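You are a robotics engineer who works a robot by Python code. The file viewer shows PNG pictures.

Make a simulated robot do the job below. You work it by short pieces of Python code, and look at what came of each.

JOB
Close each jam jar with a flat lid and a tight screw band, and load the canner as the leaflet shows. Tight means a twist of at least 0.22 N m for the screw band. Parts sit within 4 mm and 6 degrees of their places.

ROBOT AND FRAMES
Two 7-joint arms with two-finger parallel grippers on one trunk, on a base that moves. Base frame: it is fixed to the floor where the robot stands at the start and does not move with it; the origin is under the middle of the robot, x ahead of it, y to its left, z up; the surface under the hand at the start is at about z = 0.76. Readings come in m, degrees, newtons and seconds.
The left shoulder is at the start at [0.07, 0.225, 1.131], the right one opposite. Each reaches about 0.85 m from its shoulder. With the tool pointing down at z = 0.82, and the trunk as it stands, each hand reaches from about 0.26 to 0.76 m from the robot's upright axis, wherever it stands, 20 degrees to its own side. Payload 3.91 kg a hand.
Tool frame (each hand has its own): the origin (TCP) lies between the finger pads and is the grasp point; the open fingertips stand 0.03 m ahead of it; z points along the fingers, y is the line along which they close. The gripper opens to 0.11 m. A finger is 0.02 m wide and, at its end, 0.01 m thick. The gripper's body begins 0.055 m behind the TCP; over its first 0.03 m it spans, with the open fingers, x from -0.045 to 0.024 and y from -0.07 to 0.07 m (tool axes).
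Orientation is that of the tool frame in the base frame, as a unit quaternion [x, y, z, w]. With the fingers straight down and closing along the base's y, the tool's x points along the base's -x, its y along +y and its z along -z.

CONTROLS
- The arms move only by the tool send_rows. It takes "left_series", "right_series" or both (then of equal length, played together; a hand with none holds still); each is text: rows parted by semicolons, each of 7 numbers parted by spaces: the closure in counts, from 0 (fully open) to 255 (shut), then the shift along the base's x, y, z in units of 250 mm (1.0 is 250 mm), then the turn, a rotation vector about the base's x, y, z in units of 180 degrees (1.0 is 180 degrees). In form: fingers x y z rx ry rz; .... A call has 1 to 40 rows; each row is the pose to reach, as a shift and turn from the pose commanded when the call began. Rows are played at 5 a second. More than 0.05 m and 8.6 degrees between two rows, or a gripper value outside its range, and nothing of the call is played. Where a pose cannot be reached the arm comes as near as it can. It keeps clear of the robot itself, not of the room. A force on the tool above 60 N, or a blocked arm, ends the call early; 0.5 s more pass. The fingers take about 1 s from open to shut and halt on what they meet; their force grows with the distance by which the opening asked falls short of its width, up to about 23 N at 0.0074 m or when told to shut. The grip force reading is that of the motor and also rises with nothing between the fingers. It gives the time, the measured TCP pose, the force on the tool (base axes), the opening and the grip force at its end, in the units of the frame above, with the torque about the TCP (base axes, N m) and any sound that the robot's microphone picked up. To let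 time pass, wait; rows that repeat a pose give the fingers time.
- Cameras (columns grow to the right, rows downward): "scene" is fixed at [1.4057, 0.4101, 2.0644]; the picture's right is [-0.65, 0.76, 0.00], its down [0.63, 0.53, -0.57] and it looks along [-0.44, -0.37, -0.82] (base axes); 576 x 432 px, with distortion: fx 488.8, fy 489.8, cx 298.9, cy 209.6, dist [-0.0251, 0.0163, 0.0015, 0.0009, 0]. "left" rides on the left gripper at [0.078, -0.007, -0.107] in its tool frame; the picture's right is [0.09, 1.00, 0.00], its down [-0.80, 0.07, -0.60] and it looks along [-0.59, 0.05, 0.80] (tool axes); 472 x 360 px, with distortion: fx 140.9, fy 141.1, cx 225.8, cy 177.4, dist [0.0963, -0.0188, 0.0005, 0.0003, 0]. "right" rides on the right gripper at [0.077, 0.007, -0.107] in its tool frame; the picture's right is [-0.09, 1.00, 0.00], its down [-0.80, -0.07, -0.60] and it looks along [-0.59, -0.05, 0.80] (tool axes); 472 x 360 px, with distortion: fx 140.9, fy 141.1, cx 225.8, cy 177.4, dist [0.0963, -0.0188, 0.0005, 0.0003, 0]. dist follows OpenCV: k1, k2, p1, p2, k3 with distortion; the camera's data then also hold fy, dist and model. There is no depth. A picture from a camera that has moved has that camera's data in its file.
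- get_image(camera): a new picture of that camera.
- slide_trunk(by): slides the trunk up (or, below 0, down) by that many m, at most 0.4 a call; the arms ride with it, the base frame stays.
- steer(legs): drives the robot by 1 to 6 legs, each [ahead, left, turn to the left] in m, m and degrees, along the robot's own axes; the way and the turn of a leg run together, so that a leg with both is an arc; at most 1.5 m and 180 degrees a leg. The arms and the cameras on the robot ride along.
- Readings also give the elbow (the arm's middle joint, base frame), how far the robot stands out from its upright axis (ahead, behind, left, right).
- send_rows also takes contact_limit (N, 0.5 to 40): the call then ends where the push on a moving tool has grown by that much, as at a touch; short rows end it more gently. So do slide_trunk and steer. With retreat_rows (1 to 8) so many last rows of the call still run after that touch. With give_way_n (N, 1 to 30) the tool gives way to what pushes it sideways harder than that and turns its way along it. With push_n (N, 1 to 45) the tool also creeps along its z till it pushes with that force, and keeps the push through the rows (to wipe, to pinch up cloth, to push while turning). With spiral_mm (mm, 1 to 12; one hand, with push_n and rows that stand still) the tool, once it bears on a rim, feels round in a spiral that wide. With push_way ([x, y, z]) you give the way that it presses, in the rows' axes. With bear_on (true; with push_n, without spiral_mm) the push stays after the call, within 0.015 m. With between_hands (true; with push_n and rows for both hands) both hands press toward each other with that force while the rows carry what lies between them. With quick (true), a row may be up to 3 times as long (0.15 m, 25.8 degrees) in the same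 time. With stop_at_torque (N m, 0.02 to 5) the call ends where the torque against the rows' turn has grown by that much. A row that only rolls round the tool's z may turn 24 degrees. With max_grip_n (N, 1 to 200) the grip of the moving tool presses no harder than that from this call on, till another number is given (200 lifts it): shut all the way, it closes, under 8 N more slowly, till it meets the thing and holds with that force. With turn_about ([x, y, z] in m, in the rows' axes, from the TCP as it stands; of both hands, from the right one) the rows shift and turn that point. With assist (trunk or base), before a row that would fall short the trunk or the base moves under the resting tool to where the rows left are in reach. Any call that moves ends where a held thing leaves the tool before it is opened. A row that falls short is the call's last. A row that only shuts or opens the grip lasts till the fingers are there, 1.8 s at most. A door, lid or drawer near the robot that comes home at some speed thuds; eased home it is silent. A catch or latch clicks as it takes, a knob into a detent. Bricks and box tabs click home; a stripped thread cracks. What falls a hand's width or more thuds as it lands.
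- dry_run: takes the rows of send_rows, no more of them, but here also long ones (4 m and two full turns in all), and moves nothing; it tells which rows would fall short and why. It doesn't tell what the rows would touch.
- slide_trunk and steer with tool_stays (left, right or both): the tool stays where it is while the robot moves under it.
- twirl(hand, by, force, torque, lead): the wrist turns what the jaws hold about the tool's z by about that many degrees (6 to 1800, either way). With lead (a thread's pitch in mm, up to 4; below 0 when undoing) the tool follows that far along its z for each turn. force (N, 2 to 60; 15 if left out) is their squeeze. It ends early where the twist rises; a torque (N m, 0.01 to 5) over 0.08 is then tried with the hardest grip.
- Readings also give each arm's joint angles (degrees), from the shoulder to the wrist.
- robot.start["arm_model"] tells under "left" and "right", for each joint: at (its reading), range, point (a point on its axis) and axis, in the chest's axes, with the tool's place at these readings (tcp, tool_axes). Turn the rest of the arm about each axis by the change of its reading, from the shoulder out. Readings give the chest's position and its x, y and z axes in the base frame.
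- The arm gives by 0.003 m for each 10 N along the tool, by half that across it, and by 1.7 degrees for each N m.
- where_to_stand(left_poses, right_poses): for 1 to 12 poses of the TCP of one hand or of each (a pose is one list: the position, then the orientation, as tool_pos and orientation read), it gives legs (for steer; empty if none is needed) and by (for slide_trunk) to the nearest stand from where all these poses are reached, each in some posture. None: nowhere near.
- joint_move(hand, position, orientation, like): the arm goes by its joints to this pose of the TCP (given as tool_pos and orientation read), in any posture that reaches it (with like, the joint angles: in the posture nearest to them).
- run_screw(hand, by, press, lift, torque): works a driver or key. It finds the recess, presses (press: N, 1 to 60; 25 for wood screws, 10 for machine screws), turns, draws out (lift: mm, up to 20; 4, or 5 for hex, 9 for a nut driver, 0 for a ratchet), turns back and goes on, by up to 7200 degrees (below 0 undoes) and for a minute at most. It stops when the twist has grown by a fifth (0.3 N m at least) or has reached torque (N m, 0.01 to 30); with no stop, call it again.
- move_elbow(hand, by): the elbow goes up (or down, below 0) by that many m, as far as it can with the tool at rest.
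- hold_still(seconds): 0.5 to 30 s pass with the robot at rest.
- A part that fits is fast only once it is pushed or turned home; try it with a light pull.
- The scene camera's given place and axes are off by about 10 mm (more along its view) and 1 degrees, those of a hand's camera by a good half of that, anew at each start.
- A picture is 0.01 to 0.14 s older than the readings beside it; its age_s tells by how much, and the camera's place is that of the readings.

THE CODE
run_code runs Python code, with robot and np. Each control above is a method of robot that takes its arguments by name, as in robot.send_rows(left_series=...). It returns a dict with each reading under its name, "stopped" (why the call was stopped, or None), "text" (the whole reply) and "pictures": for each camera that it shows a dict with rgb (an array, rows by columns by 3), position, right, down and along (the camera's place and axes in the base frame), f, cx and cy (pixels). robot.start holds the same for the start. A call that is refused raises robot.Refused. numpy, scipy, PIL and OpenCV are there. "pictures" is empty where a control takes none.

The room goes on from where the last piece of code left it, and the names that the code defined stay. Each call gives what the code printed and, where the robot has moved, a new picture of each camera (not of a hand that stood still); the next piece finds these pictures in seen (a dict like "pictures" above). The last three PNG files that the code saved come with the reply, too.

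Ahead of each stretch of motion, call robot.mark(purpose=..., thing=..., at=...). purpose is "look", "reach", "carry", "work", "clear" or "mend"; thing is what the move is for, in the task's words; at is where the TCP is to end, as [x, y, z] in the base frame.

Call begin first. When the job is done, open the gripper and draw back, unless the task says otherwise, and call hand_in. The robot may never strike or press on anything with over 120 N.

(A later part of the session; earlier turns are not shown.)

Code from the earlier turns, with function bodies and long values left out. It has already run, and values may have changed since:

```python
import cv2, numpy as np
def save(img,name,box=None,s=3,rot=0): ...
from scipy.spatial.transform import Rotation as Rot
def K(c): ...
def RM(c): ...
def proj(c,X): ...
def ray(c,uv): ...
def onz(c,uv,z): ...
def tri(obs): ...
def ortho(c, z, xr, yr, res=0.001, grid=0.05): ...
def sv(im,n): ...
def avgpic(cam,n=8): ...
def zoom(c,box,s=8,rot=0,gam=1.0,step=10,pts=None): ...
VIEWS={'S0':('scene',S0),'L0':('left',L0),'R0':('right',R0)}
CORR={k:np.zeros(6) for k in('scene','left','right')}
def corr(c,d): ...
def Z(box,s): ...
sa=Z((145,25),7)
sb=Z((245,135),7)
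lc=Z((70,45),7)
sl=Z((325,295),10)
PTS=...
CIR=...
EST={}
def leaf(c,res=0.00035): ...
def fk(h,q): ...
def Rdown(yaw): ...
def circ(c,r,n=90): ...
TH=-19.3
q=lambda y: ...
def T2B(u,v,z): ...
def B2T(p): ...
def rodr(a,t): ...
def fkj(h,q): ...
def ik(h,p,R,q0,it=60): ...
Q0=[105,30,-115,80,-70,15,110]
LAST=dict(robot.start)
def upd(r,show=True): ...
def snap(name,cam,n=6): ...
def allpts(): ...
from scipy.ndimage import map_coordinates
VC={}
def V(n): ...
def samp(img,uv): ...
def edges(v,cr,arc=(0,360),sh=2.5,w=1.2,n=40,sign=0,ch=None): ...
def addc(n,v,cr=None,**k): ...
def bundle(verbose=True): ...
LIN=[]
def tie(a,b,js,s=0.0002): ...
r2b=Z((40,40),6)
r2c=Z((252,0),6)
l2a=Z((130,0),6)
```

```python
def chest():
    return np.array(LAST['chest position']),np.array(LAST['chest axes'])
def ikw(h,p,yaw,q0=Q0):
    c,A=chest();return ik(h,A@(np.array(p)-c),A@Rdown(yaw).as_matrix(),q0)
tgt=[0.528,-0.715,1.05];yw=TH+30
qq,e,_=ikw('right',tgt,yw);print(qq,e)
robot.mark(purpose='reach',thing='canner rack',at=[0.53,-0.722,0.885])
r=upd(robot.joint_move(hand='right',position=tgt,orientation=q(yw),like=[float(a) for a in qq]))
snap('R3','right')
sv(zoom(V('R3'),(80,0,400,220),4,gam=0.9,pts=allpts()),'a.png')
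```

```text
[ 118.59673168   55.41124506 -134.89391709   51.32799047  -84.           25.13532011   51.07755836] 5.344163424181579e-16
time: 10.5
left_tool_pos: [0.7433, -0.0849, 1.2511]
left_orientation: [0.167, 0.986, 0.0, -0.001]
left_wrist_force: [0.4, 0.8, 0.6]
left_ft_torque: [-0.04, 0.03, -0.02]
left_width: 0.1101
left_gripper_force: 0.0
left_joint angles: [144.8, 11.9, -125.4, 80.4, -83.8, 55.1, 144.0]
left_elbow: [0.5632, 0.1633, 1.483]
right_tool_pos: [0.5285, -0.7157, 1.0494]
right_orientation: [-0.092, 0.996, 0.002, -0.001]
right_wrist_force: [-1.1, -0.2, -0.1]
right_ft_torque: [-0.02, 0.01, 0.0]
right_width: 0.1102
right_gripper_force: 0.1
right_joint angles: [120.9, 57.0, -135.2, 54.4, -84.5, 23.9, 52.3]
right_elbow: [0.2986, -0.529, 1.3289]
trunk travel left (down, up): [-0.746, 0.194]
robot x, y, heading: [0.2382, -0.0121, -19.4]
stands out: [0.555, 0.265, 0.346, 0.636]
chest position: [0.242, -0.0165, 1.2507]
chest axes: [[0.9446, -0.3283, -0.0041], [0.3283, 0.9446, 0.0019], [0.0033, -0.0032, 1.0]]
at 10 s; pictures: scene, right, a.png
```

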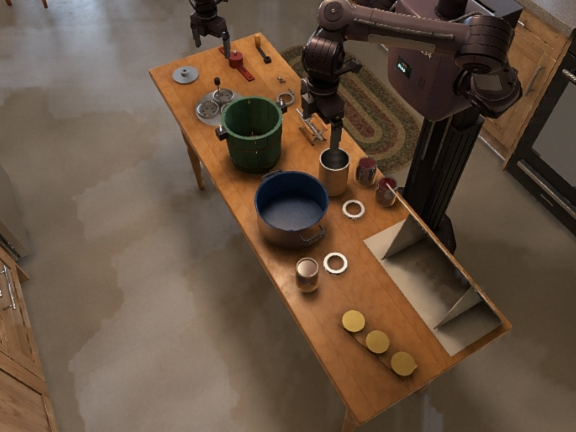

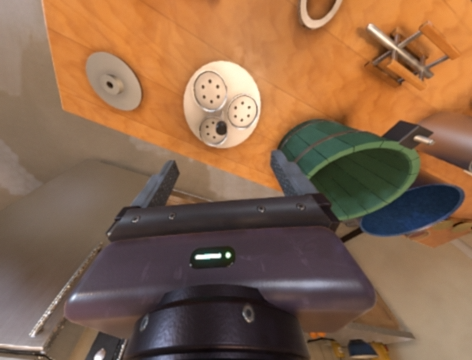

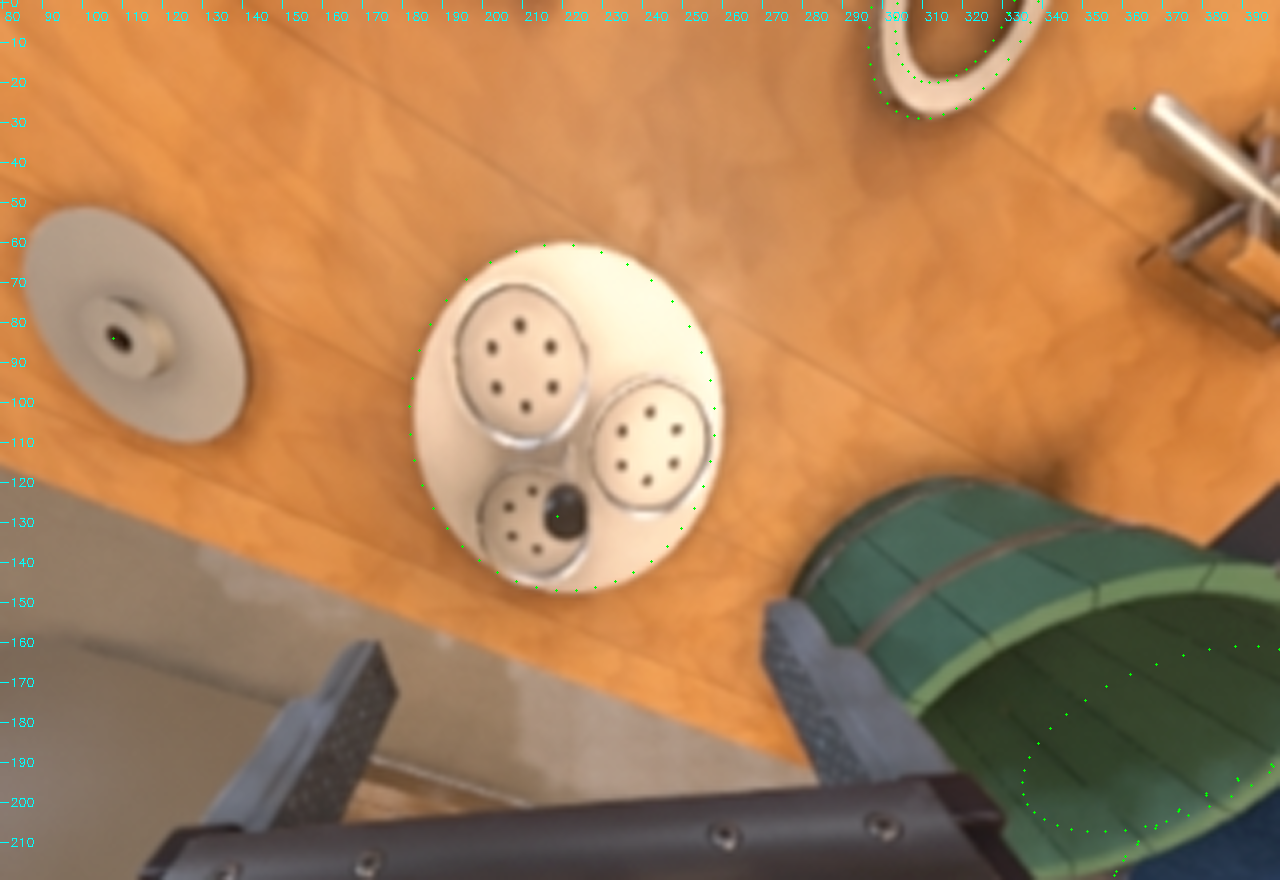

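```python
r3=Z((80,0),4)
PTS['hub'].append(('R3',r3((119,339))));PTS['knob0'].append(('R3',r3((565,519))))
addc('rack0','R3',ch=(0,0,-1),sh=2);addc('band3','R3',arc=(-60,60),ch=(0,0,-1),sh=3);addc('band3i','R3',arc=(-50,50),ch=(0,0,1),sh=3)
def blob(v,uv,r=2):
    g=VIEWS[v][1]['rgb'].astype(float).mean(2);u0,v0=np.round(uv).astype(int)
    w=g[v0-1:v0+2,u0-1:u0+2];k=np.unravel_index(w.argmin(),w.shape);v0+=k[0]-1;u0+=k[1]-1
    w=g[v0-r:v0+r+1,u0-r:u0+r+1];W=np.maximum(np.median(w)-w-.15*(np.median(w)-w.min()),0);yy,xx=np.mgrid[-r:r+1,-r:r+1]
    return np.array([[u0+(W*xx).sum()/W.sum(),v0+(W*yy).sum()/W.sum()]])
HOL={'R':[(520,325),(551,346),(553,387),(526,407),(496,388),(492,347)],'L':[(650,412),(677,429),(674,463),(647,480),(622,465),(622,431)],'F':[(532,491),(509,507),(512,536),(537,549)]}
bundle([])
for s,l in HOL.items():
    for i,p in enumerate(l):
        n='h%s%d'%(s,i);uv=blob('R3',r3(p)[0]);PTS[n]=[('R3',uv)];EST[n]=onz(V('R3'),uv,EST['rack0'][2]+.002)[0]
        if s!='F':
            PTS[n].append(('R2',blob('R2',proj(V('R2'),EST[n])[0])))
            PTS[n].append(('R0',blob('R0',proj(V('R0'),EST[n])[0])))
        if n!='hR0': tie('hR0',n,(2,))
bundle(['rack0','knob0','hR0','hL1','hF0','pot','poto','potb','band3'])
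for s in 'RL':
    m=np.mean([EST['h%s%d'%(s,i)] for i in range(6)],0);d=m-EST['rack0'][:3];print(s,m,np.hypot(*d[:2]),np.degrees(np.arctan2(d[1],d[0])))
m=(EST['hF0']+EST['hF3'])/2;d=m-EST['rack0'][:3];print(m,np.hypot(*d[:2]),np.degrees(np.arctan2(d[1],d[0])))
def tool(h): return np.array(LAST[h+'_tool_pos']),Rot.from_quat(LAST[h+'_orientation'])
def t2w(h,X): p,R=tool(h);return p+R.apply(X)
fp=np.array([[x,s*y,z] for s in(-1,1) for x,y,z in[(-.01,.055,.03),(0,.055,.03),(.01,.055,.03),(0,.065,.03),(.01,.065,.03),(0,.055,0),(.01,.055,0),(-.01,.055,0)]])
sv(zoom(V('R3'),(120,110,320,220),7,gam=0.7,pts=[t2w('right',fp),EST['knob0'][None]]),'a.png')
snap('L3','left')
sv(zoom(V('L3'),(120,110,320,220),7,gam=0.7,pts=[t2w('left',fp)]),'b.png')
```

```text
scene [ 1.6 -3.4 14.6] [ 0.1   0.09 -0.53] sd [3.5 3.4 4. ] [0.11 0.12 0.11]
left [-3.6 -1.8 -2.9] [-0.38  0.44  0.01] sd [1.9 2.3 2.7] [0.14 0.13 0.13]
right [ 3.3 -4.1 -8.1] [ 0.03 -0.28  0.88] sd [1.8 2.1 2.8] [0.13 0.1  0.1 ]
scene [ 1.7 -3.3 14.5] [ 0.1   0.09 -0.53] sd [3.5 3.4 4. ] [0.11 0.12 0.11]
left [-3.5 -1.8 -2.9] [-0.37  0.44  0.02] sd [1.9 2.2 2.7] [0.14 0.13 0.13]
right [ 3.4 -4.2 -8.2] [ 0.02 -0.29  0.89] sd [1.8 2.1 2.8] [0.13 0.1  0.1 ]
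knob0 [ 0.5284 -0.7193  0.8898] sd [1.8 1.8 3.2] {'S0': 0.47, 'R0': 0.18, 'R2': 0.24, 'R3': 0.16}
hR0 [ 0.4658 -0.7517  0.7553] sd [1.9 1.9 3.2] {'R3': 0.04, 'R2': 0.24, 'R0': 0.12}
hL1 [ 0.5107 -0.6507  0.7553] sd [1.9 1.9 3.2] {'R3': 0.12, 'R2': 0.12, 'R0': 0.73}
hF0 [ 0.555  -0.7428  0.7553] sd [2.  2.  3.2] {'R3': 0.0}
band3 [ 0.3395 -0.5602  0.7668  0.0354] sd [1.8 1.8 3.1 0.1] {'S0': 0.43, 'R0': 0.08, 'R1': 0.19, 'R2': 0.33, 'R3': 0.19}
pot [ 0.7438 -0.1745  0.8673  0.1096] sd [1.8 1.7 3.1 0.4] {'S0': 0.32, 'L0': 0.39}
potb [ 0.7447 -0.173   0.754   0.1059] sd [2.  1.8 3.7 0.8] {'L2': 0.49, 'R2': 0.47}
poto [ 0.7447 -0.1745  0.8697  0.1119] sd [1.8 1.7 3.1 0.3] {'L2': 0.19, 'R2': 0.18, 'S0': 0.2, 'L0': 0.18}
rack0 [ 0.5281 -0.7192  0.7542  0.0993] sd [1.9 1.8 3.2 0.3] {'R0': 0.18, 'R1': 0.12, 'R2': 0.11, 'S0': 0.2, 'R3': 0.16}
R [ 0.48579397 -0.74950886  0.75529471] 0.052012082607096735 -144.3862919573372
L [ 0.52253345 -0.66765805  0.75529556] 0.05186048816115055 96.13715254164731
[ 0.57518288 -0.74081936  0.75529518] 0.05182050740414293 -24.63181851273961
at 10 s; pictures: a.png, b.png
```

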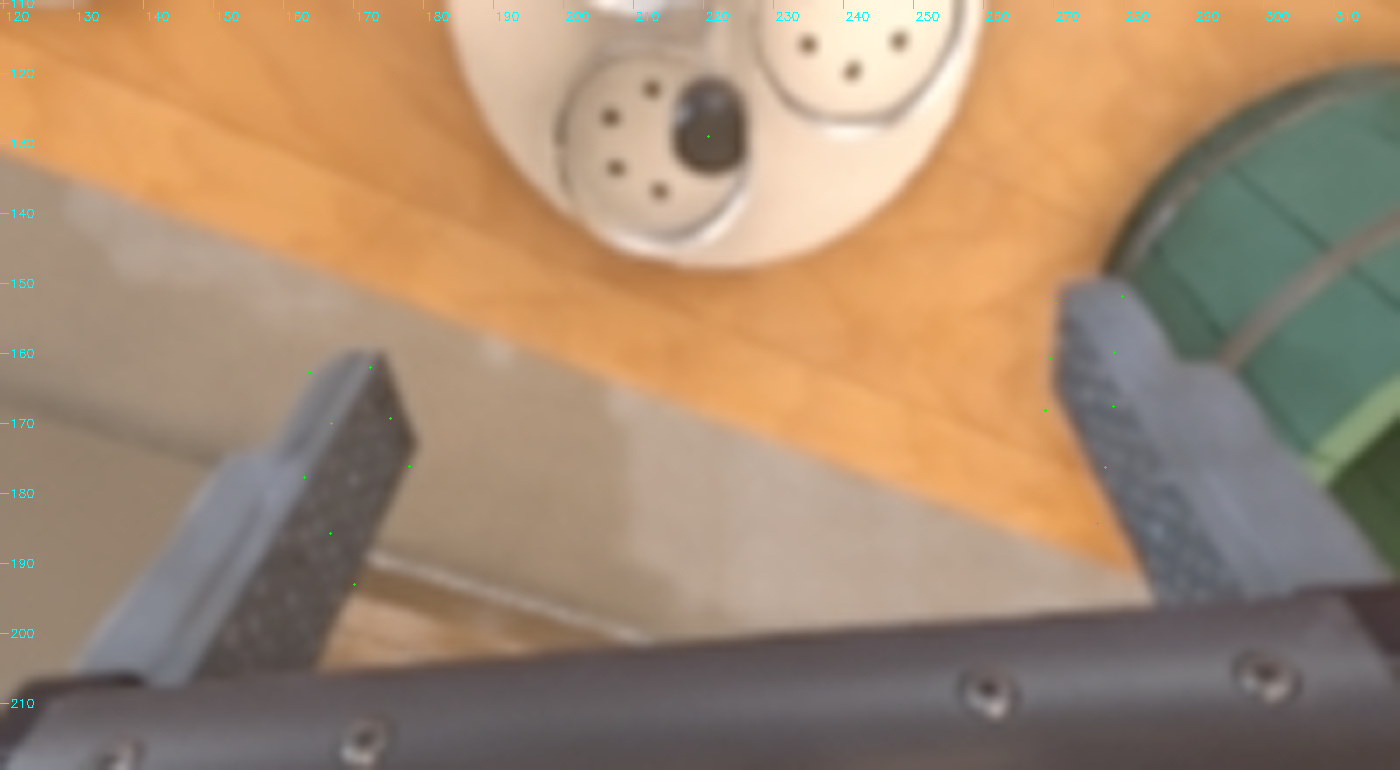

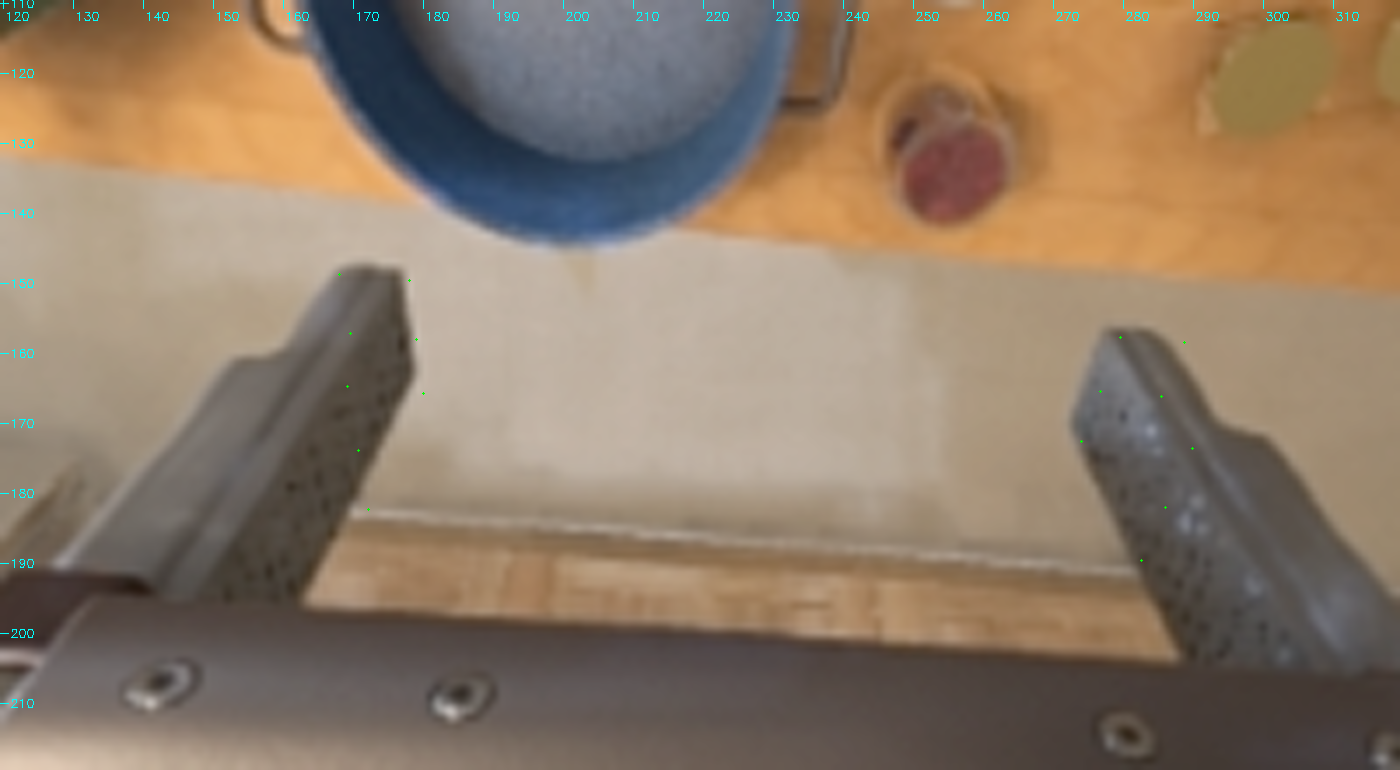

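```python
def toolview(h,v):
    p,R=tool(h);c=dict(VIEWS[v][1]);Ri=R.inv()
    c['position']=Ri.apply(c['position']-p)
    for k in('right','down','along'): c[k]=Ri.apply(c[k])
    return c
VIEWS['TR']=('right',toolview('right','R3'));VIEWS['TL']=('left',toolview('left','L3'))
print(VIEWS['TR'][1]['position'],VIEWS['TL'][1]['position'])
fz=Z((120,110),7)
for n,pr,pl,X in[('fa',(380,351),(401,269),(.01,-.055,.03)),('fb',(417,441),(414,375),(-.01,-.055,.03)),('fc',(1063,286),(1106,329),(.01,.055,.03)),('fd',(1053,383),(1071,425),(-.01,.055,.03))]:
    PTS[n]=[('TR',fz(pr)),('TL',fz(pl))];EST[n]=np.array(X)
    for j in range(3): LIN.append(([(n,j,1)],X[j],.002))
LIN+=[([('fa',0,1),('fb',0,1)],0,.0006),([('fc',0,1),('fd',0,1)],0,.0006),([('fa',1,1),('fc',1,1)],0,.0003),([('fb',1,1),('fd',1,1)],0,.0003)]
for n in('fb','fc','fd'): tie('fa',n,(2,))
tie('fa','fc',(0,));tie('fa','fb',(1,))
bundle(['fa','fb','fc','fd','rack0','knob0','hR0','pot','poto','potb','band3','jar1','jar2','lid1'])

from scipy.interpolate import PchipInterpolator
CMD={h:[tool(h)[0].copy(),None,0] for h in('left','right')}
def yaw_of(R): M=R.as_matrix(); return np.degrees(np.arctan2(-M[0,1],M[1,1]))
for h in CMD: CMD[h][1]=yaw_of(tool(h)[1])
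print(CMD)
def cnt(w): return 255*(1-w/0.11)
def plan(h,wps,v=0.045,w=8.0,ease=True,n=None,rnd=0.03):
    # wps: (pos,yaw,counts) ; a polyline with rounded corners, eased at the ends
    W=[np.r_[CMD[h][0],CMD[h][1],CMD[h][2]]]
    for p,y,g in wps: W.append(np.r_[p,W[-1][3] if y is None else y,W[-1][4] if g is None else g])
    W=np.array(W);m=lambda d:np.maximum(np.maximum(np.linalg.norm(d[...,:3],axis=-1)/v,np.abs(d[...,3])/w),1e-6)
    Pp=[W[0]]
    for i in range(1,len(W)-1):
        a=W[i-1]-W[i];b=W[i+1]-W[i]
        A=W[i]+a*min(.5,rnd/(np.linalg.norm(a[:3])+1e-9));B=W[i]+b*min(.5,rnd/(np.linalg.norm(b[:3])+1e-9))
        for t in np.linspace(0,1,9): Pp.append((1-t)**2*A+2*t*(1-t)*W[i]+t*t*B)
    Pp=np.array(Pp+[W[-1]]);s=np.r_[0,np.cumsum(m(np.diff(Pp,axis=0)))]
    k=1 if n is None else n
    while True:
        st=np.ones(k)
        if ease: i=np.arange(k);st=np.minimum(1,np.minimum((i+1)*.4,(k-i)*.3))
        if st.sum()>=s[-1]-1e-9: break
        k+=1
    ss=np.cumsum(st)/st.sum()*s[-1]
    return np.array([np.interp(ss,s,Pp[:,j]) for j in range(5)]).T
def txt(h,T): return '; '.join('%d %.5f %.5f %.5f 0 0 %.5f'%(round(t[4]),*((t[:3]-CMD[h][0])/.25),(t[3]-CMD[h][1])/180) for t in T)
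def run(Ts,dry=False,show=True,**kw):
    n=max(len(T) for T in Ts.values())
    Ts={h:np.vstack([T]+[T[-1:]]*(n-len(T))) for h,T in Ts.items()}
    a={h+'_series':txt(h,T) for h,T in Ts.items()}
    if dry:
        r=robot.dry_run(**a);print(n,'rows:',r['text']);return r
    r=upd(robot.send_rows(**a,**kw),False)
    for h,T in Ts.items():
        p,R=tool(h);y=yaw_of(R);ref=T[-1,3] if not r['stopped'] else (T[-1,3]+CMD[h][1])/2;y+=360*round((ref-y)/360)
        if r['stopped'] or 'push_n' in kw or 'give_way_n' in kw: CMD[h]=[p.copy(),y,T[-1,4]]
        else: CMD[h]=[T[-1,:3].copy(),T[-1,3],T[-1,4]]
        if show: print(h,'t',r['time'],'pos',p,'err',np.round((p-T[-1,:3])*1000,1),'yaw %.1f'%y,'tilt',np.round(np.degrees(R.as_matrix()[:2,2]),2),'F',r[h+'_wrist_force'],'T',r[h+'_ft_torque'],'w',r[h+'_width'],'g',r[h+'_gripper_force'],'\n  q',r[h+'_joint angles'],'elbowT',np.round(B2T(r[h+'_elbow']),3))
    ex=[l for l in r['text'].split('\n') if l.split(':')[0] not in robot.start]
    if r['stopped'] or ex: print('STOP',r['stopped'],ex)
    return r
```

```text
[ 0.07792408  0.00954406 -0.10753483] [ 0.0783957  -0.00876874 -0.1068427 ]
scene [ 1.7 -3.9  9.6] [ 0.09  0.06 -0.6 ] sd [3.  3.1 3.1] [0.1  0.11 0.1 ]
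left [-2.2  0.6 -5. ] [-0.36  0.42 -0.09] sd [0.7 0.9 2. ] [0.13 0.11 0.1 ]
right [ 2.1 -1.3 -9.8] [ 0.02 -0.21  0.86] sd [0.7 0.9 2. ] [0.12 0.09 0.08]
knob0 [ 0.5302 -0.7203  0.8921] sd [1.3 1.  2.2] {'S0': 0.48, 'R0': 0.19, 'R2': 0.27, 'R3': 0.17}
hR0 [ 0.4676 -0.7528  0.7575] sd [1.4 1.2 2.2] {'R3': 0.04, 'R2': 0.24, 'R0': 0.13}
fa [ 0.0093 -0.0555  0.0304] sd [0.3 0.7 1. ] {'TR': 0.17, 'TL': 0.1}
fb [-0.0093 -0.0555  0.0304] sd [0.4 0.7 1. ] {'TR': 0.16, 'TL': 0.07}
fc [0.0093 0.0555 0.0304] sd [0.3 0.7 1. ] {'TR': 0.05, 'TL': 0.04}
fd [-0.0091  0.0555  0.0304] sd [0.4 0.7 1. ] {'TR': 0.19, 'TL': 0.11}
band3 [ 0.3409 -0.5612  0.7692  0.0354] sd [1.3 0.9 2.  0.1] {'S0': 0.45, 'R0': 0.08, 'R1': 0.19, 'R2': 0.32, 'R3': 0.19}
jar1 [ 0.4793 -0.0011  0.8445  0.0309] sd [1.2 0.9 2.2 0.3] {'S0': 0.24, 'L0': 0.28}
jar2 [ 0.454  -0.0992  0.8432  0.0307] sd [1.2 1.  2.3 0.3] {'S0': 0.38, 'L0': 0.55}
pot [ 0.7453 -0.1744  0.87    0.1098] sd [1.3 0.9 2.1 0.4] {'S0': 0.31, 'L0': 0.41}
potb [ 0.7461 -0.173   0.7565  0.106 ] sd [1.5 1.  2.8 0.7] {'L2': 0.49, 'R2': 0.47}
poto [ 0.7462 -0.1744  0.8722  0.1122] sd [1.3 0.8 2.  0.3] {'L2': 0.19, 'R2': 0.19, 'S0': 0.2, 'L0': 0.18}
rack0 [ 0.5299 -0.7202  0.7564  0.0994] sd [1.4 1.  2.1 0.3] {'R0': 0.18, 'R1': 0.13, 'R2': 0.1, 'S0': 0.2, 'R3': 0.16}
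{'left': [array([ 0.7433, -0.0849,  1.2511]), np.float64(-19.22603286853924), 0], 'right': [array([ 0.5285, -0.7157,  1.0494]), np.float64(10.554618438370833), 0]}
at 10 s; pictures: none, as the robot has not moved
```

```python
kn=EST['rack0'][:2]
robot.mark(purpose='reach',thing='canner rack',at=[kn[0],kn[1],0.889])
TR_=plan('right',[([kn[0],kn[1],0.96],TH+30,cnt(.07)),([kn[0],kn[1],0.889],None,cnt(.045))],n=8)
TL_=plan('left',[(T2B(.81,.34,1.05),TH,0)],n=8)
run({'right':TR_,'left':TL_},dry=True)
r=run({'right':TR_,'left':TL_})
snap('R4','right');snap('L4','left')
sv(zoom(V('R4'),(130,20,330,220),5,gam=0.8,pts=allpts()+[t2w('right',[[0,0,0],[0,0,.015]])]),'a.png')
sv(zoom(V('L4'),(60,0,440,200),4,gam=0.8,pts=allpts()),'b.png')
```

```text
9 rows: every row is in reach
right t 12.8 pos [ 0.5295 -0.7193  0.8891] err [-0.4  0.9  0.1] yaw 11.0 tilt [-0.13  0.1 ] F [-0.2, -0.5, 0.7] T [0.02, -0.02, -0.03] w 0.0447 g 0.0 
  q [94.5, 56.8, -126.2, 49.7, -65.6, 22.3, 56.9] elbowT [ 0.478 -0.399  1.249]
left t 12.8 pos [0.8774 0.0546 1.0513] err [0.5 1.4 1.3] yaw -19.2 tilt [-0.11  0.02] F [0.9, 0.0, 0.0] T [0.0, 0.01, -0.01] w 0.1101 g 0.1 
  q [122.1, 30.2, -135.4, 76.5, -69.2, 32.9, 131.2] elbowT [0.535 0.433 1.381]
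STOP None ["left joints allow a turn about the tool's z of: [310.0, -40.0]", "right joints allow a turn about the tool's z of: [130.0, -240.0]"]
at 13 s; pictures: scene, right, left, a.png, b.png
```

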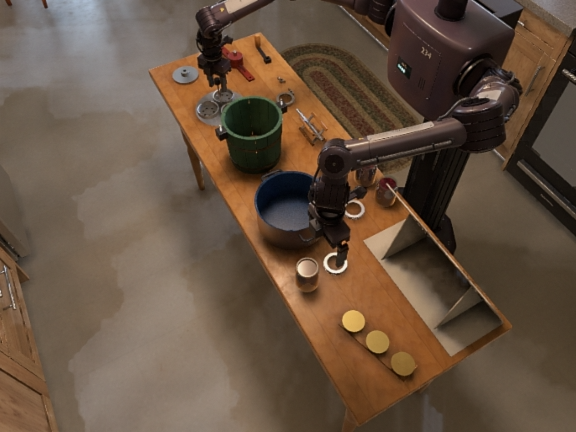

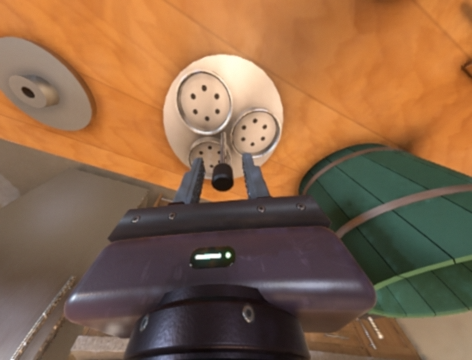

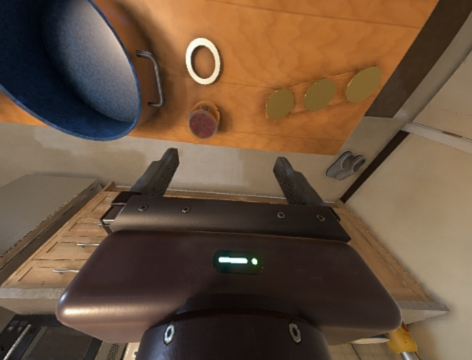

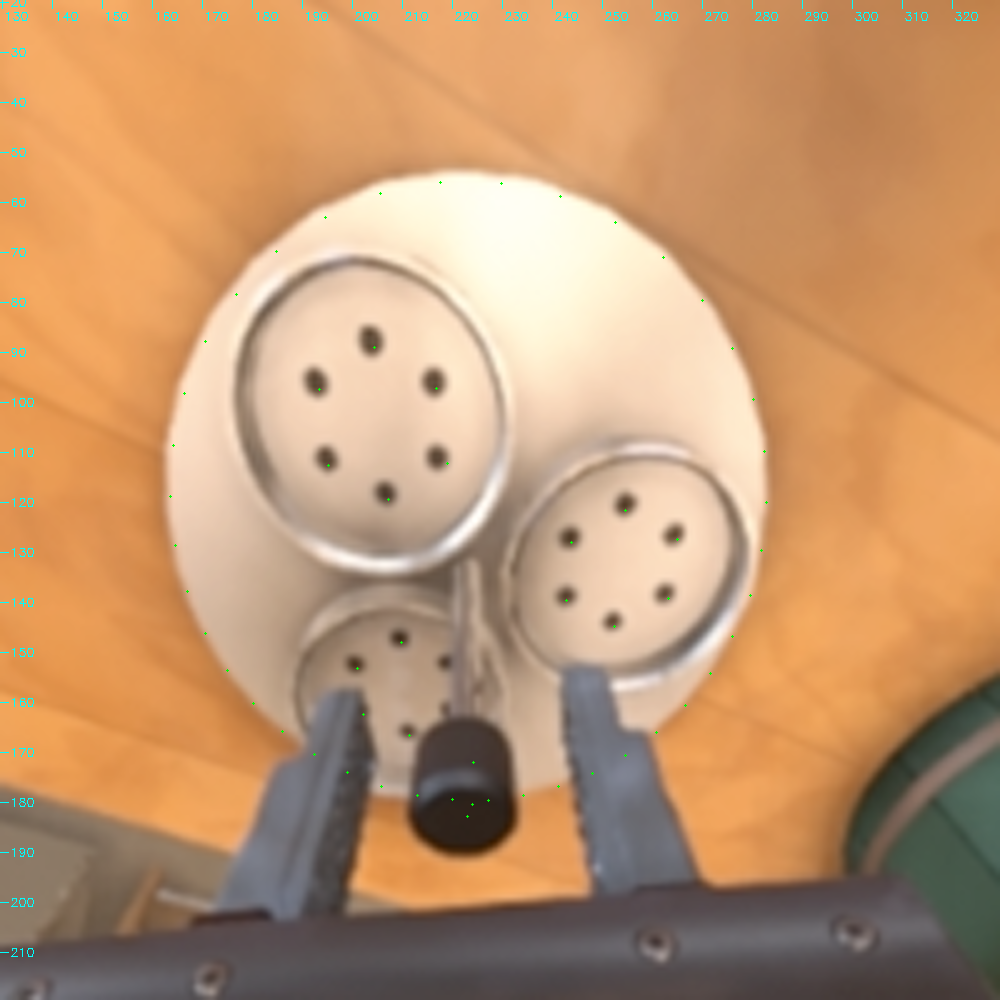

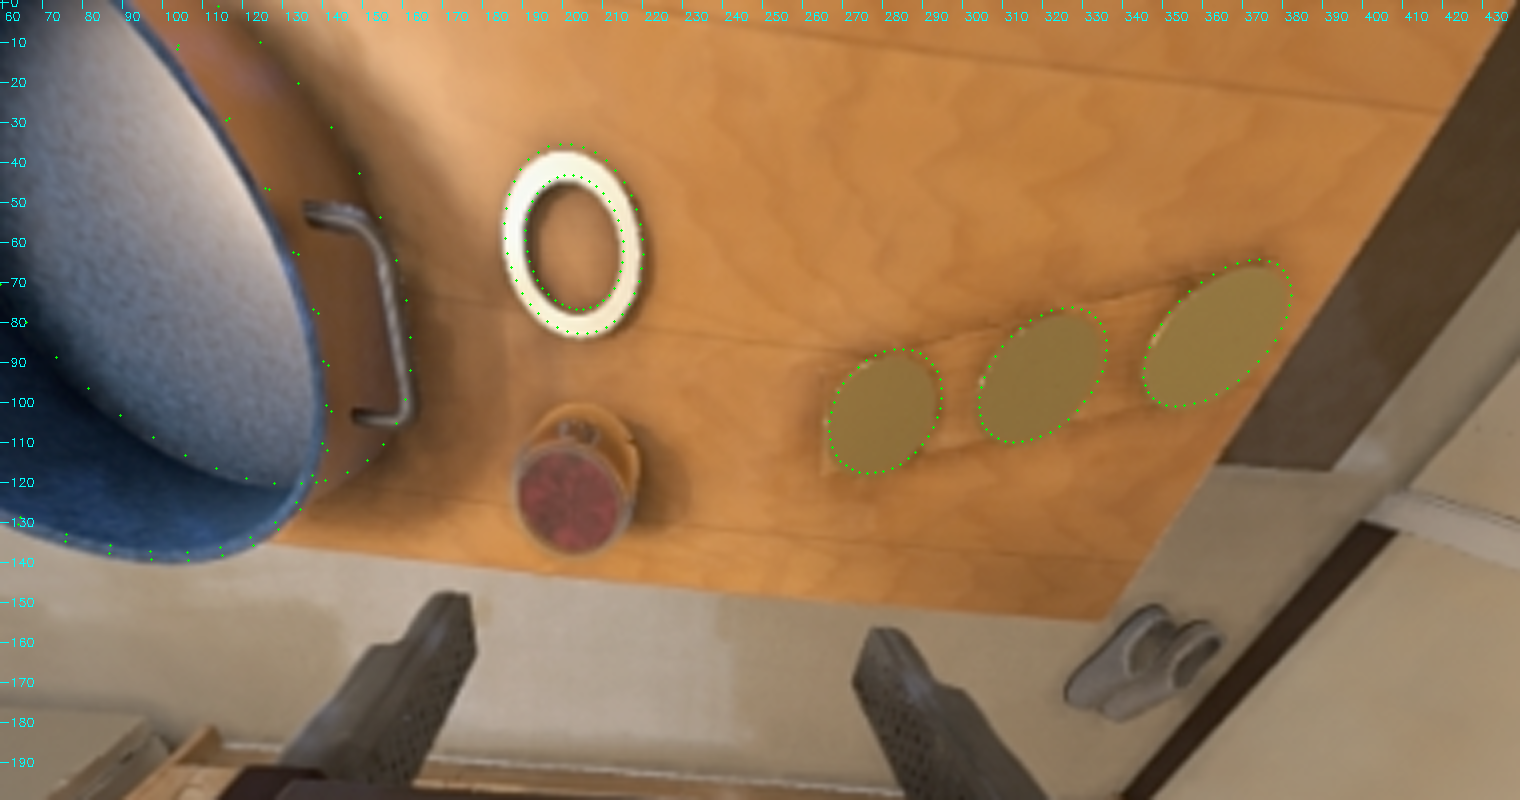

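```python
def allpts(): return [circ(EST[n][:3],EST[n][3],40) for n in CIR if n in EST and n not in GONE]
GONE=set()
r4=Z((130,20),5);l4=Z((60,0),4)
for n,p in dict(hR0=(371,341),hR1=(434,381),hR2=(437,457),hR3=(385,493),hR4=(326,458),hR5=(316,381),hL0=(626,503),hL1=(674,534),hL2=(665,593),hL3=(612,621),hL4=(566,596),hL5=(570,537),hF0=(400,637),hF1=(355,663),hF3=(408,731)).items(): PTS[n].append(('R4',r4(p)))
addc('rack0','R4',arc=(90,310),ch=(0,0,-1),sh=2.5)
CIR['knob']=([.53,-.72,.893,.009],[('R4',r4((412,815),(462,856),(517,815),(425,842),(503,840),(462,776))),('R3',fz((711,175),(746,140),(676,140)))])
tie('knob','rack0',(0,1),.0005);tie('knob','knob0',(2,),.002)
addc('band2','L4',ch=(0,0,-1));addc('band2i','L4',ch=(0,0,1))
for n in('lid1','lid2','lid3'): addc(n,'L4',ch=(1,-1,.3),sh=1.5)
for n in('lid1','lid2','lid3'):
    for v in('L2','R2'): addc(n,v,ch=(1,-1,.3),sh=1)
    addc(n,'S0',ch=(0,-1,0),sh=1)
addc('poto','L4',arc=(10,140),ch=(1,0,-1),sh=2)
CIR['jar3']=([.88,0,.845,.031],[('S0',sb((359,925),(435,855),(514,925),(438,997))),('L4',l4((513,490),(565,440),(631,503),(578,557))),('L2',l2a((702,808),(757,762),(808,803),(750,858)))])
for b in '23': tie('jar1','jar'+b,(2,3),.0003)
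PTS['ha']=[('S0',sb((555,672))),('L0',lc((785,990))),('L2',l2a((673,620)))]
PTS['hb']=[('S0',sb((418,745))),('L2',l2a((654,754))),('L4',l4((408,418)))]
PTS['hc']=[('S0',sb((238,247))),('L0',lc((122,780))),('L2',l2a((138,550)))]
PTS['hd']=[('S0',sb((120,297))),('L0',lc((135,885))),('L2',l2a((168,699)))]
bundle(['rack0','knob','hR0','pot','poto','potb','band2','band3','jar1','jar2','jar3','lid1','lid2','lid3','ha','hb','hc','hd'])
d=(EST['ha']+EST['hb']-EST['hc']-EST['hd']);print('handle normal',np.degrees(np.arctan2(d[1],d[0]))-90)
for s in 'RL':
    m=np.mean([EST['h%s%d'%(s,i)] for i in range(6)],0);d=m-EST['rack0'][:3];print(s,m,np.hypot(*d[:2]),np.degrees(np.arctan2(d[1],d[0])))
for a,b in(((955,535),(1015,538)),((530,715),(1093,905))):
    X=tri([(V('S0'),sa(a)[0]),(V('R2'),r2b(b)[0])]);print('stud',X,B2T(X[0]))
print('seat ring',[ (z,np.round(np.linalg.norm(onz(V('R4'),r4((234,390),(350,256),(501,420),(390,561)),z)[:,:2]-np.mean([EST['hR%d'%i] for i in range(6)],0)[:2],axis=1),4)) for z in(.765,.77,.775)])
```

```text
scene [ 0.6 -5.5 10.8] [ 0.03  0.04 -0.38] sd [2.6 2.7 2.5] [0.09 0.09 0.08]
left [-2.1 -0.2 -3.9] [-0.54  0.33 -0.06] sd [0.6 0.8 1.9] [0.11 0.09 0.09]
right [ 2.3 -0.9 -9.2] [ 0.03 -0.28  0.99] sd [0.6 0.9 2. ] [0.1  0.07 0.07]
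hR0 [ 0.4672 -0.753   0.7572] sd [1.2 0.8 2. ] {'R3': 0.01, 'R2': 0.27, 'R0': 0.1, 'R4': 0.05}
ha [ 0.7604 -0.0362  0.8555] sd [1.3 0.9 2.2] {'S0': 0.22, 'L0': 0.05, 'L2': 0.19}
hb [ 0.823  -0.0589  0.8539] sd [1.2 1.  2.5] {'S0': 0.38, 'L2': 0.38, 'L4': 0.26}
hc [ 0.6713 -0.2945  0.8489] sd [1.2 1.1 2.3] {'S0': 0.22, 'L0': 0.17, 'L2': 0.78}
hd [ 0.7288 -0.3156  0.8479] sd [1.3 1.2 2.3] {'S0': 0.06, 'L0': 0.28, 'L2': 1.26}
band3 [ 0.341  -0.561   0.7692  0.0354] sd [1.1 0.7 1.9 0.1] {'S0': 0.5, 'R0': 0.07, 'R1': 0.19, 'R2': 0.34, 'R3': 0.19}
jar1 [ 0.481  -0.0019  0.8425  0.0309] sd [1.1 0.8 1.9 0.2] {'S0': 0.26, 'L0': 0.32}
jar2 [ 0.4555 -0.0995  0.8425  0.0308] sd [1.1 0.8 2.  0.2] {'S0': 0.42, 'L0': 0.52}
pot [ 0.7465 -0.1753  0.8704  0.1096] sd [1.1 0.8 2.  0.3] {'S0': 0.33, 'L0': 0.47}
band2 [0.781  0.0274 0.7693 0.0355] sd [1.2 0.7 1.9 0.1] {'S0': 0.16, 'L2': 0.2, 'R2': 0.43, 'L4': 0.17}
lid1 [0.8972 0.1816 0.7762 0.0321] sd [1.3 0.9 1.9 0.2] {'L4': 0.45, 'L2': 0.54, 'R2': 0.83, 'S0': 0.44}
lid2 [0.9012 0.2651 0.7761 0.0321] sd [1.4 1.  1.9 0.1] {'L4': 0.34, 'L2': 0.68, 'R2': 0.79, 'S0': 0.23}
lid3 [0.9058 0.3499 0.7758 0.0324] sd [1.5 1.1 1.9 0.2] {'L4': 0.52, 'L2': 0.61, 'R2': 1.24, 'S0': 0.44}
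potb [ 0.7476 -0.1741  0.7566  0.106 ] sd [1.3 0.8 2.7 0.7] {'L2': 0.49, 'R2': 0.47}
poto [ 0.747  -0.1756  0.8727  0.1117] sd [1.1 0.6 1.9 0.2] {'L2': 0.21, 'R2': 0.22, 'S0': 0.25, 'L0': 0.19, 'L4': 0.15}
rack0 [ 0.5296 -0.7204  0.7564  0.0993] sd [1.1 0.7 1.9 0.2] {'R0': 0.17, 'R1': 0.13, 'R2': 0.1, 'S0': 0.19, 'R3': 0.15, 'R4': 0.18}
knob [ 0.5296 -0.7205  0.8944  0.01  ] sd [1.2 0.7 2.  0.2] {'R4': 0.2, 'R3': 0.32}
jar3 [ 0.879  -0.0012  0.8425  0.0308] sd [1.2 0.9 1.9 0.2] {'S0': 0.4, 'L4': 0.69, 'L2': 0.62}
handle normal -19.589596933364533
R [ 0.48704757 -0.7510634   0.75719157] 0.05239037142611042 -144.24015487996752
L [ 0.52393634 -0.66885604  0.75720174] 0.05189669558085305 96.22201572229484
stud (array([ 0.51103327, -0.42642332,  0.95142475]), [array([-0.5, -0.2]), array([ 0.4, -0.6])]) [ 0.62325273 -0.23355488  0.95142475]
stud (array([ 0.72366837, -0.49174552,  0.95359611]), [array([-0.5, -0.4]), array([ 0.3, -0.4])]) [ 0.84552787 -0.22492708  0.95359611]
seat ring [(0.765, array([0.0404, 0.0383, 0.0371, 0.0392])), (0.77, array([0.0391, 0.0383, 0.037 , 0.0375])), (0.775, array([0.0379, 0.0383, 0.0369, 0.0358]))]
at 13 s; pictures: none, as the robot has not moved
```

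```python
def grip(h,g,n=1,**kw): return run({h:np.array([np.r_[CMD[h][0],CMD[h][1],g]]*n)},**kw)
def run(Ts,dry=False,show=True,**kw):
    n=max(len(T) for T in Ts.values())
    Ts={h:np.vstack([T]+[T[-1:]]*(n-len(T))) for h,T in Ts.items()}
    a={h+'_series':txt(h,T) for h,T in Ts.items()}
    if dry:
        r=robot.dry_run(**a);print(n,'rows:',r['text']);return r['text'].startswith('every row')
    r=upd(robot.send_rows(**a,**kw),False)
    for h,T in Ts.items():
        p,R=tool(h);y=yaw_of(R);ref=T[-1,3] if not r['stopped'] else (T[-1,3]+CMD[h][1])/2;y+=360*round((ref-y)/360)
        if r['stopped'] or 'push_n' in kw or 'give_way_n' in kw: CMD[h]=[p.copy(),y,T[-1,4]]
        else: CMD[h]=[T[-1,:3].copy(),T[-1,3],T[-1,4]]
        if show: print(h,'t',r['time'],'pos',p,'err',np.round((p-T[-1,:3])*1000,1),'yaw %.1f'%y,'tilt',np.round(np.degrees(R.as_matrix()[:2,2]),2),'F',r[h+'_wrist_force'],'T',r[h+'_ft_torque'],'w',r[h+'_width'],'g',r[h+'_gripper_force'],'\n  q',r[h+'_joint angles'],'elbowT',np.round(B2T(r[h+'_elbow']),3))
    ex=[l for l in r['text'].split('\n') if l.split(':')[0] not in robot.start and 'joints allow' not in l]
    if r['stopped'] or ex: print('  >>',r['stopped'],ex)
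    return r
grip('right',255)
pc=EST['poto'][:2].copy()
TR_=plan('right',[(T2B(.738,-.503,.96),None,None),(T2B(.74,-.45,1.115),None,None),(T2B(.76,.05,1.115),TH+34.3,None),([pc[0],pc[1],1.07],None,None),([pc[0],pc[1],1.025],None,None)],rnd=.04)
run({'right':TR_},dry=True)
```

```text
right t 14.8 pos [ 0.5289 -0.7204  0.8894] err [-1.  -0.2  0.4] yaw 10.9 tilt [0.11 0.01] F [-0.1, 0.4, 0.5] T [-0.01, 0.0, -0.02] w 0.0214 g 22.8 
  q [94.4, 56.8, -126.0, 49.6, -65.5, 22.3, 56.8] elbowT [ 0.478 -0.399  1.249]
  >> None ['left_mean force: [-0.14, -0.01, -0.01]', 'right_mean force: [-0.01, -0.03, -0.11]']
21 rows: every row is in reach
at 15 s; pictures: scene, right
```

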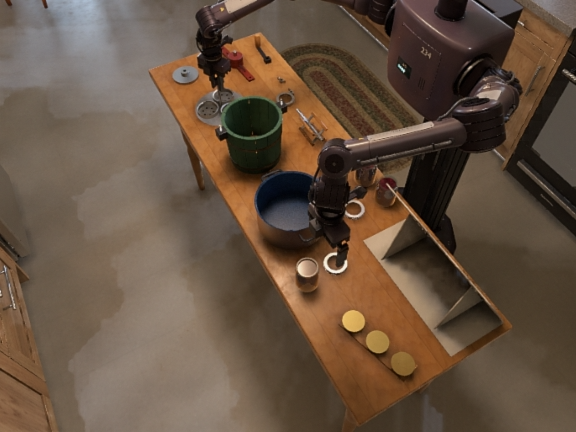

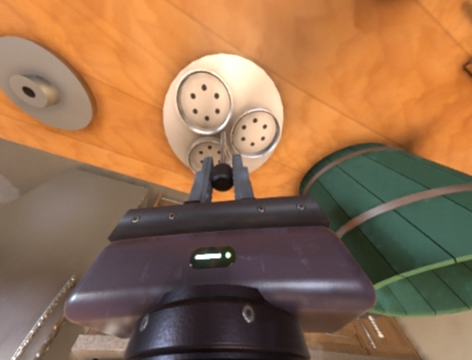

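```python
robot.mark(purpose='carry',thing='canner rack',at=[pc[0],pc[1],0.893])
r=run({'right':TR_})
snap('R5','right');snap('L5','left');snap('S5','scene')
GONE|={'rack0','knob'}
p,R=tool('right');rk=p+np.array([0,0,-.133])
sv(zoom(V('R5'),(80,0,400,220),4,gam=0.8,pts=allpts()+[circ(rk,.0995)]),'a.png')
sv(zoom(V('S5'),(230,120,400,290),6,gam=0.8,pts=allpts()+[circ(rk,.0995)]),'b.png')
sv(zoom(V('L5'),(0,0,240,200),5,gam=0.8,pts=allpts()+[circ(rk,.0995)]),'c.png')
```

```text
right t 20.2 pos [ 0.746  -0.1745  1.0251] err [-1.   1.1  0.1] yaw 15.3 tilt [-0.21 -0.14] F [-0.5, -0.9, -3.1] T [0.01, 0.04, 0.0] w 0.0214 g 23.1 
  q [115.4, 0.0, -121.6, 75.0, -65.8, 32.3, 130.5] elbowT [ 0.573 -0.14   1.368]
at 20 s; pictures: scene, right, a.png, b.png, c.png
```

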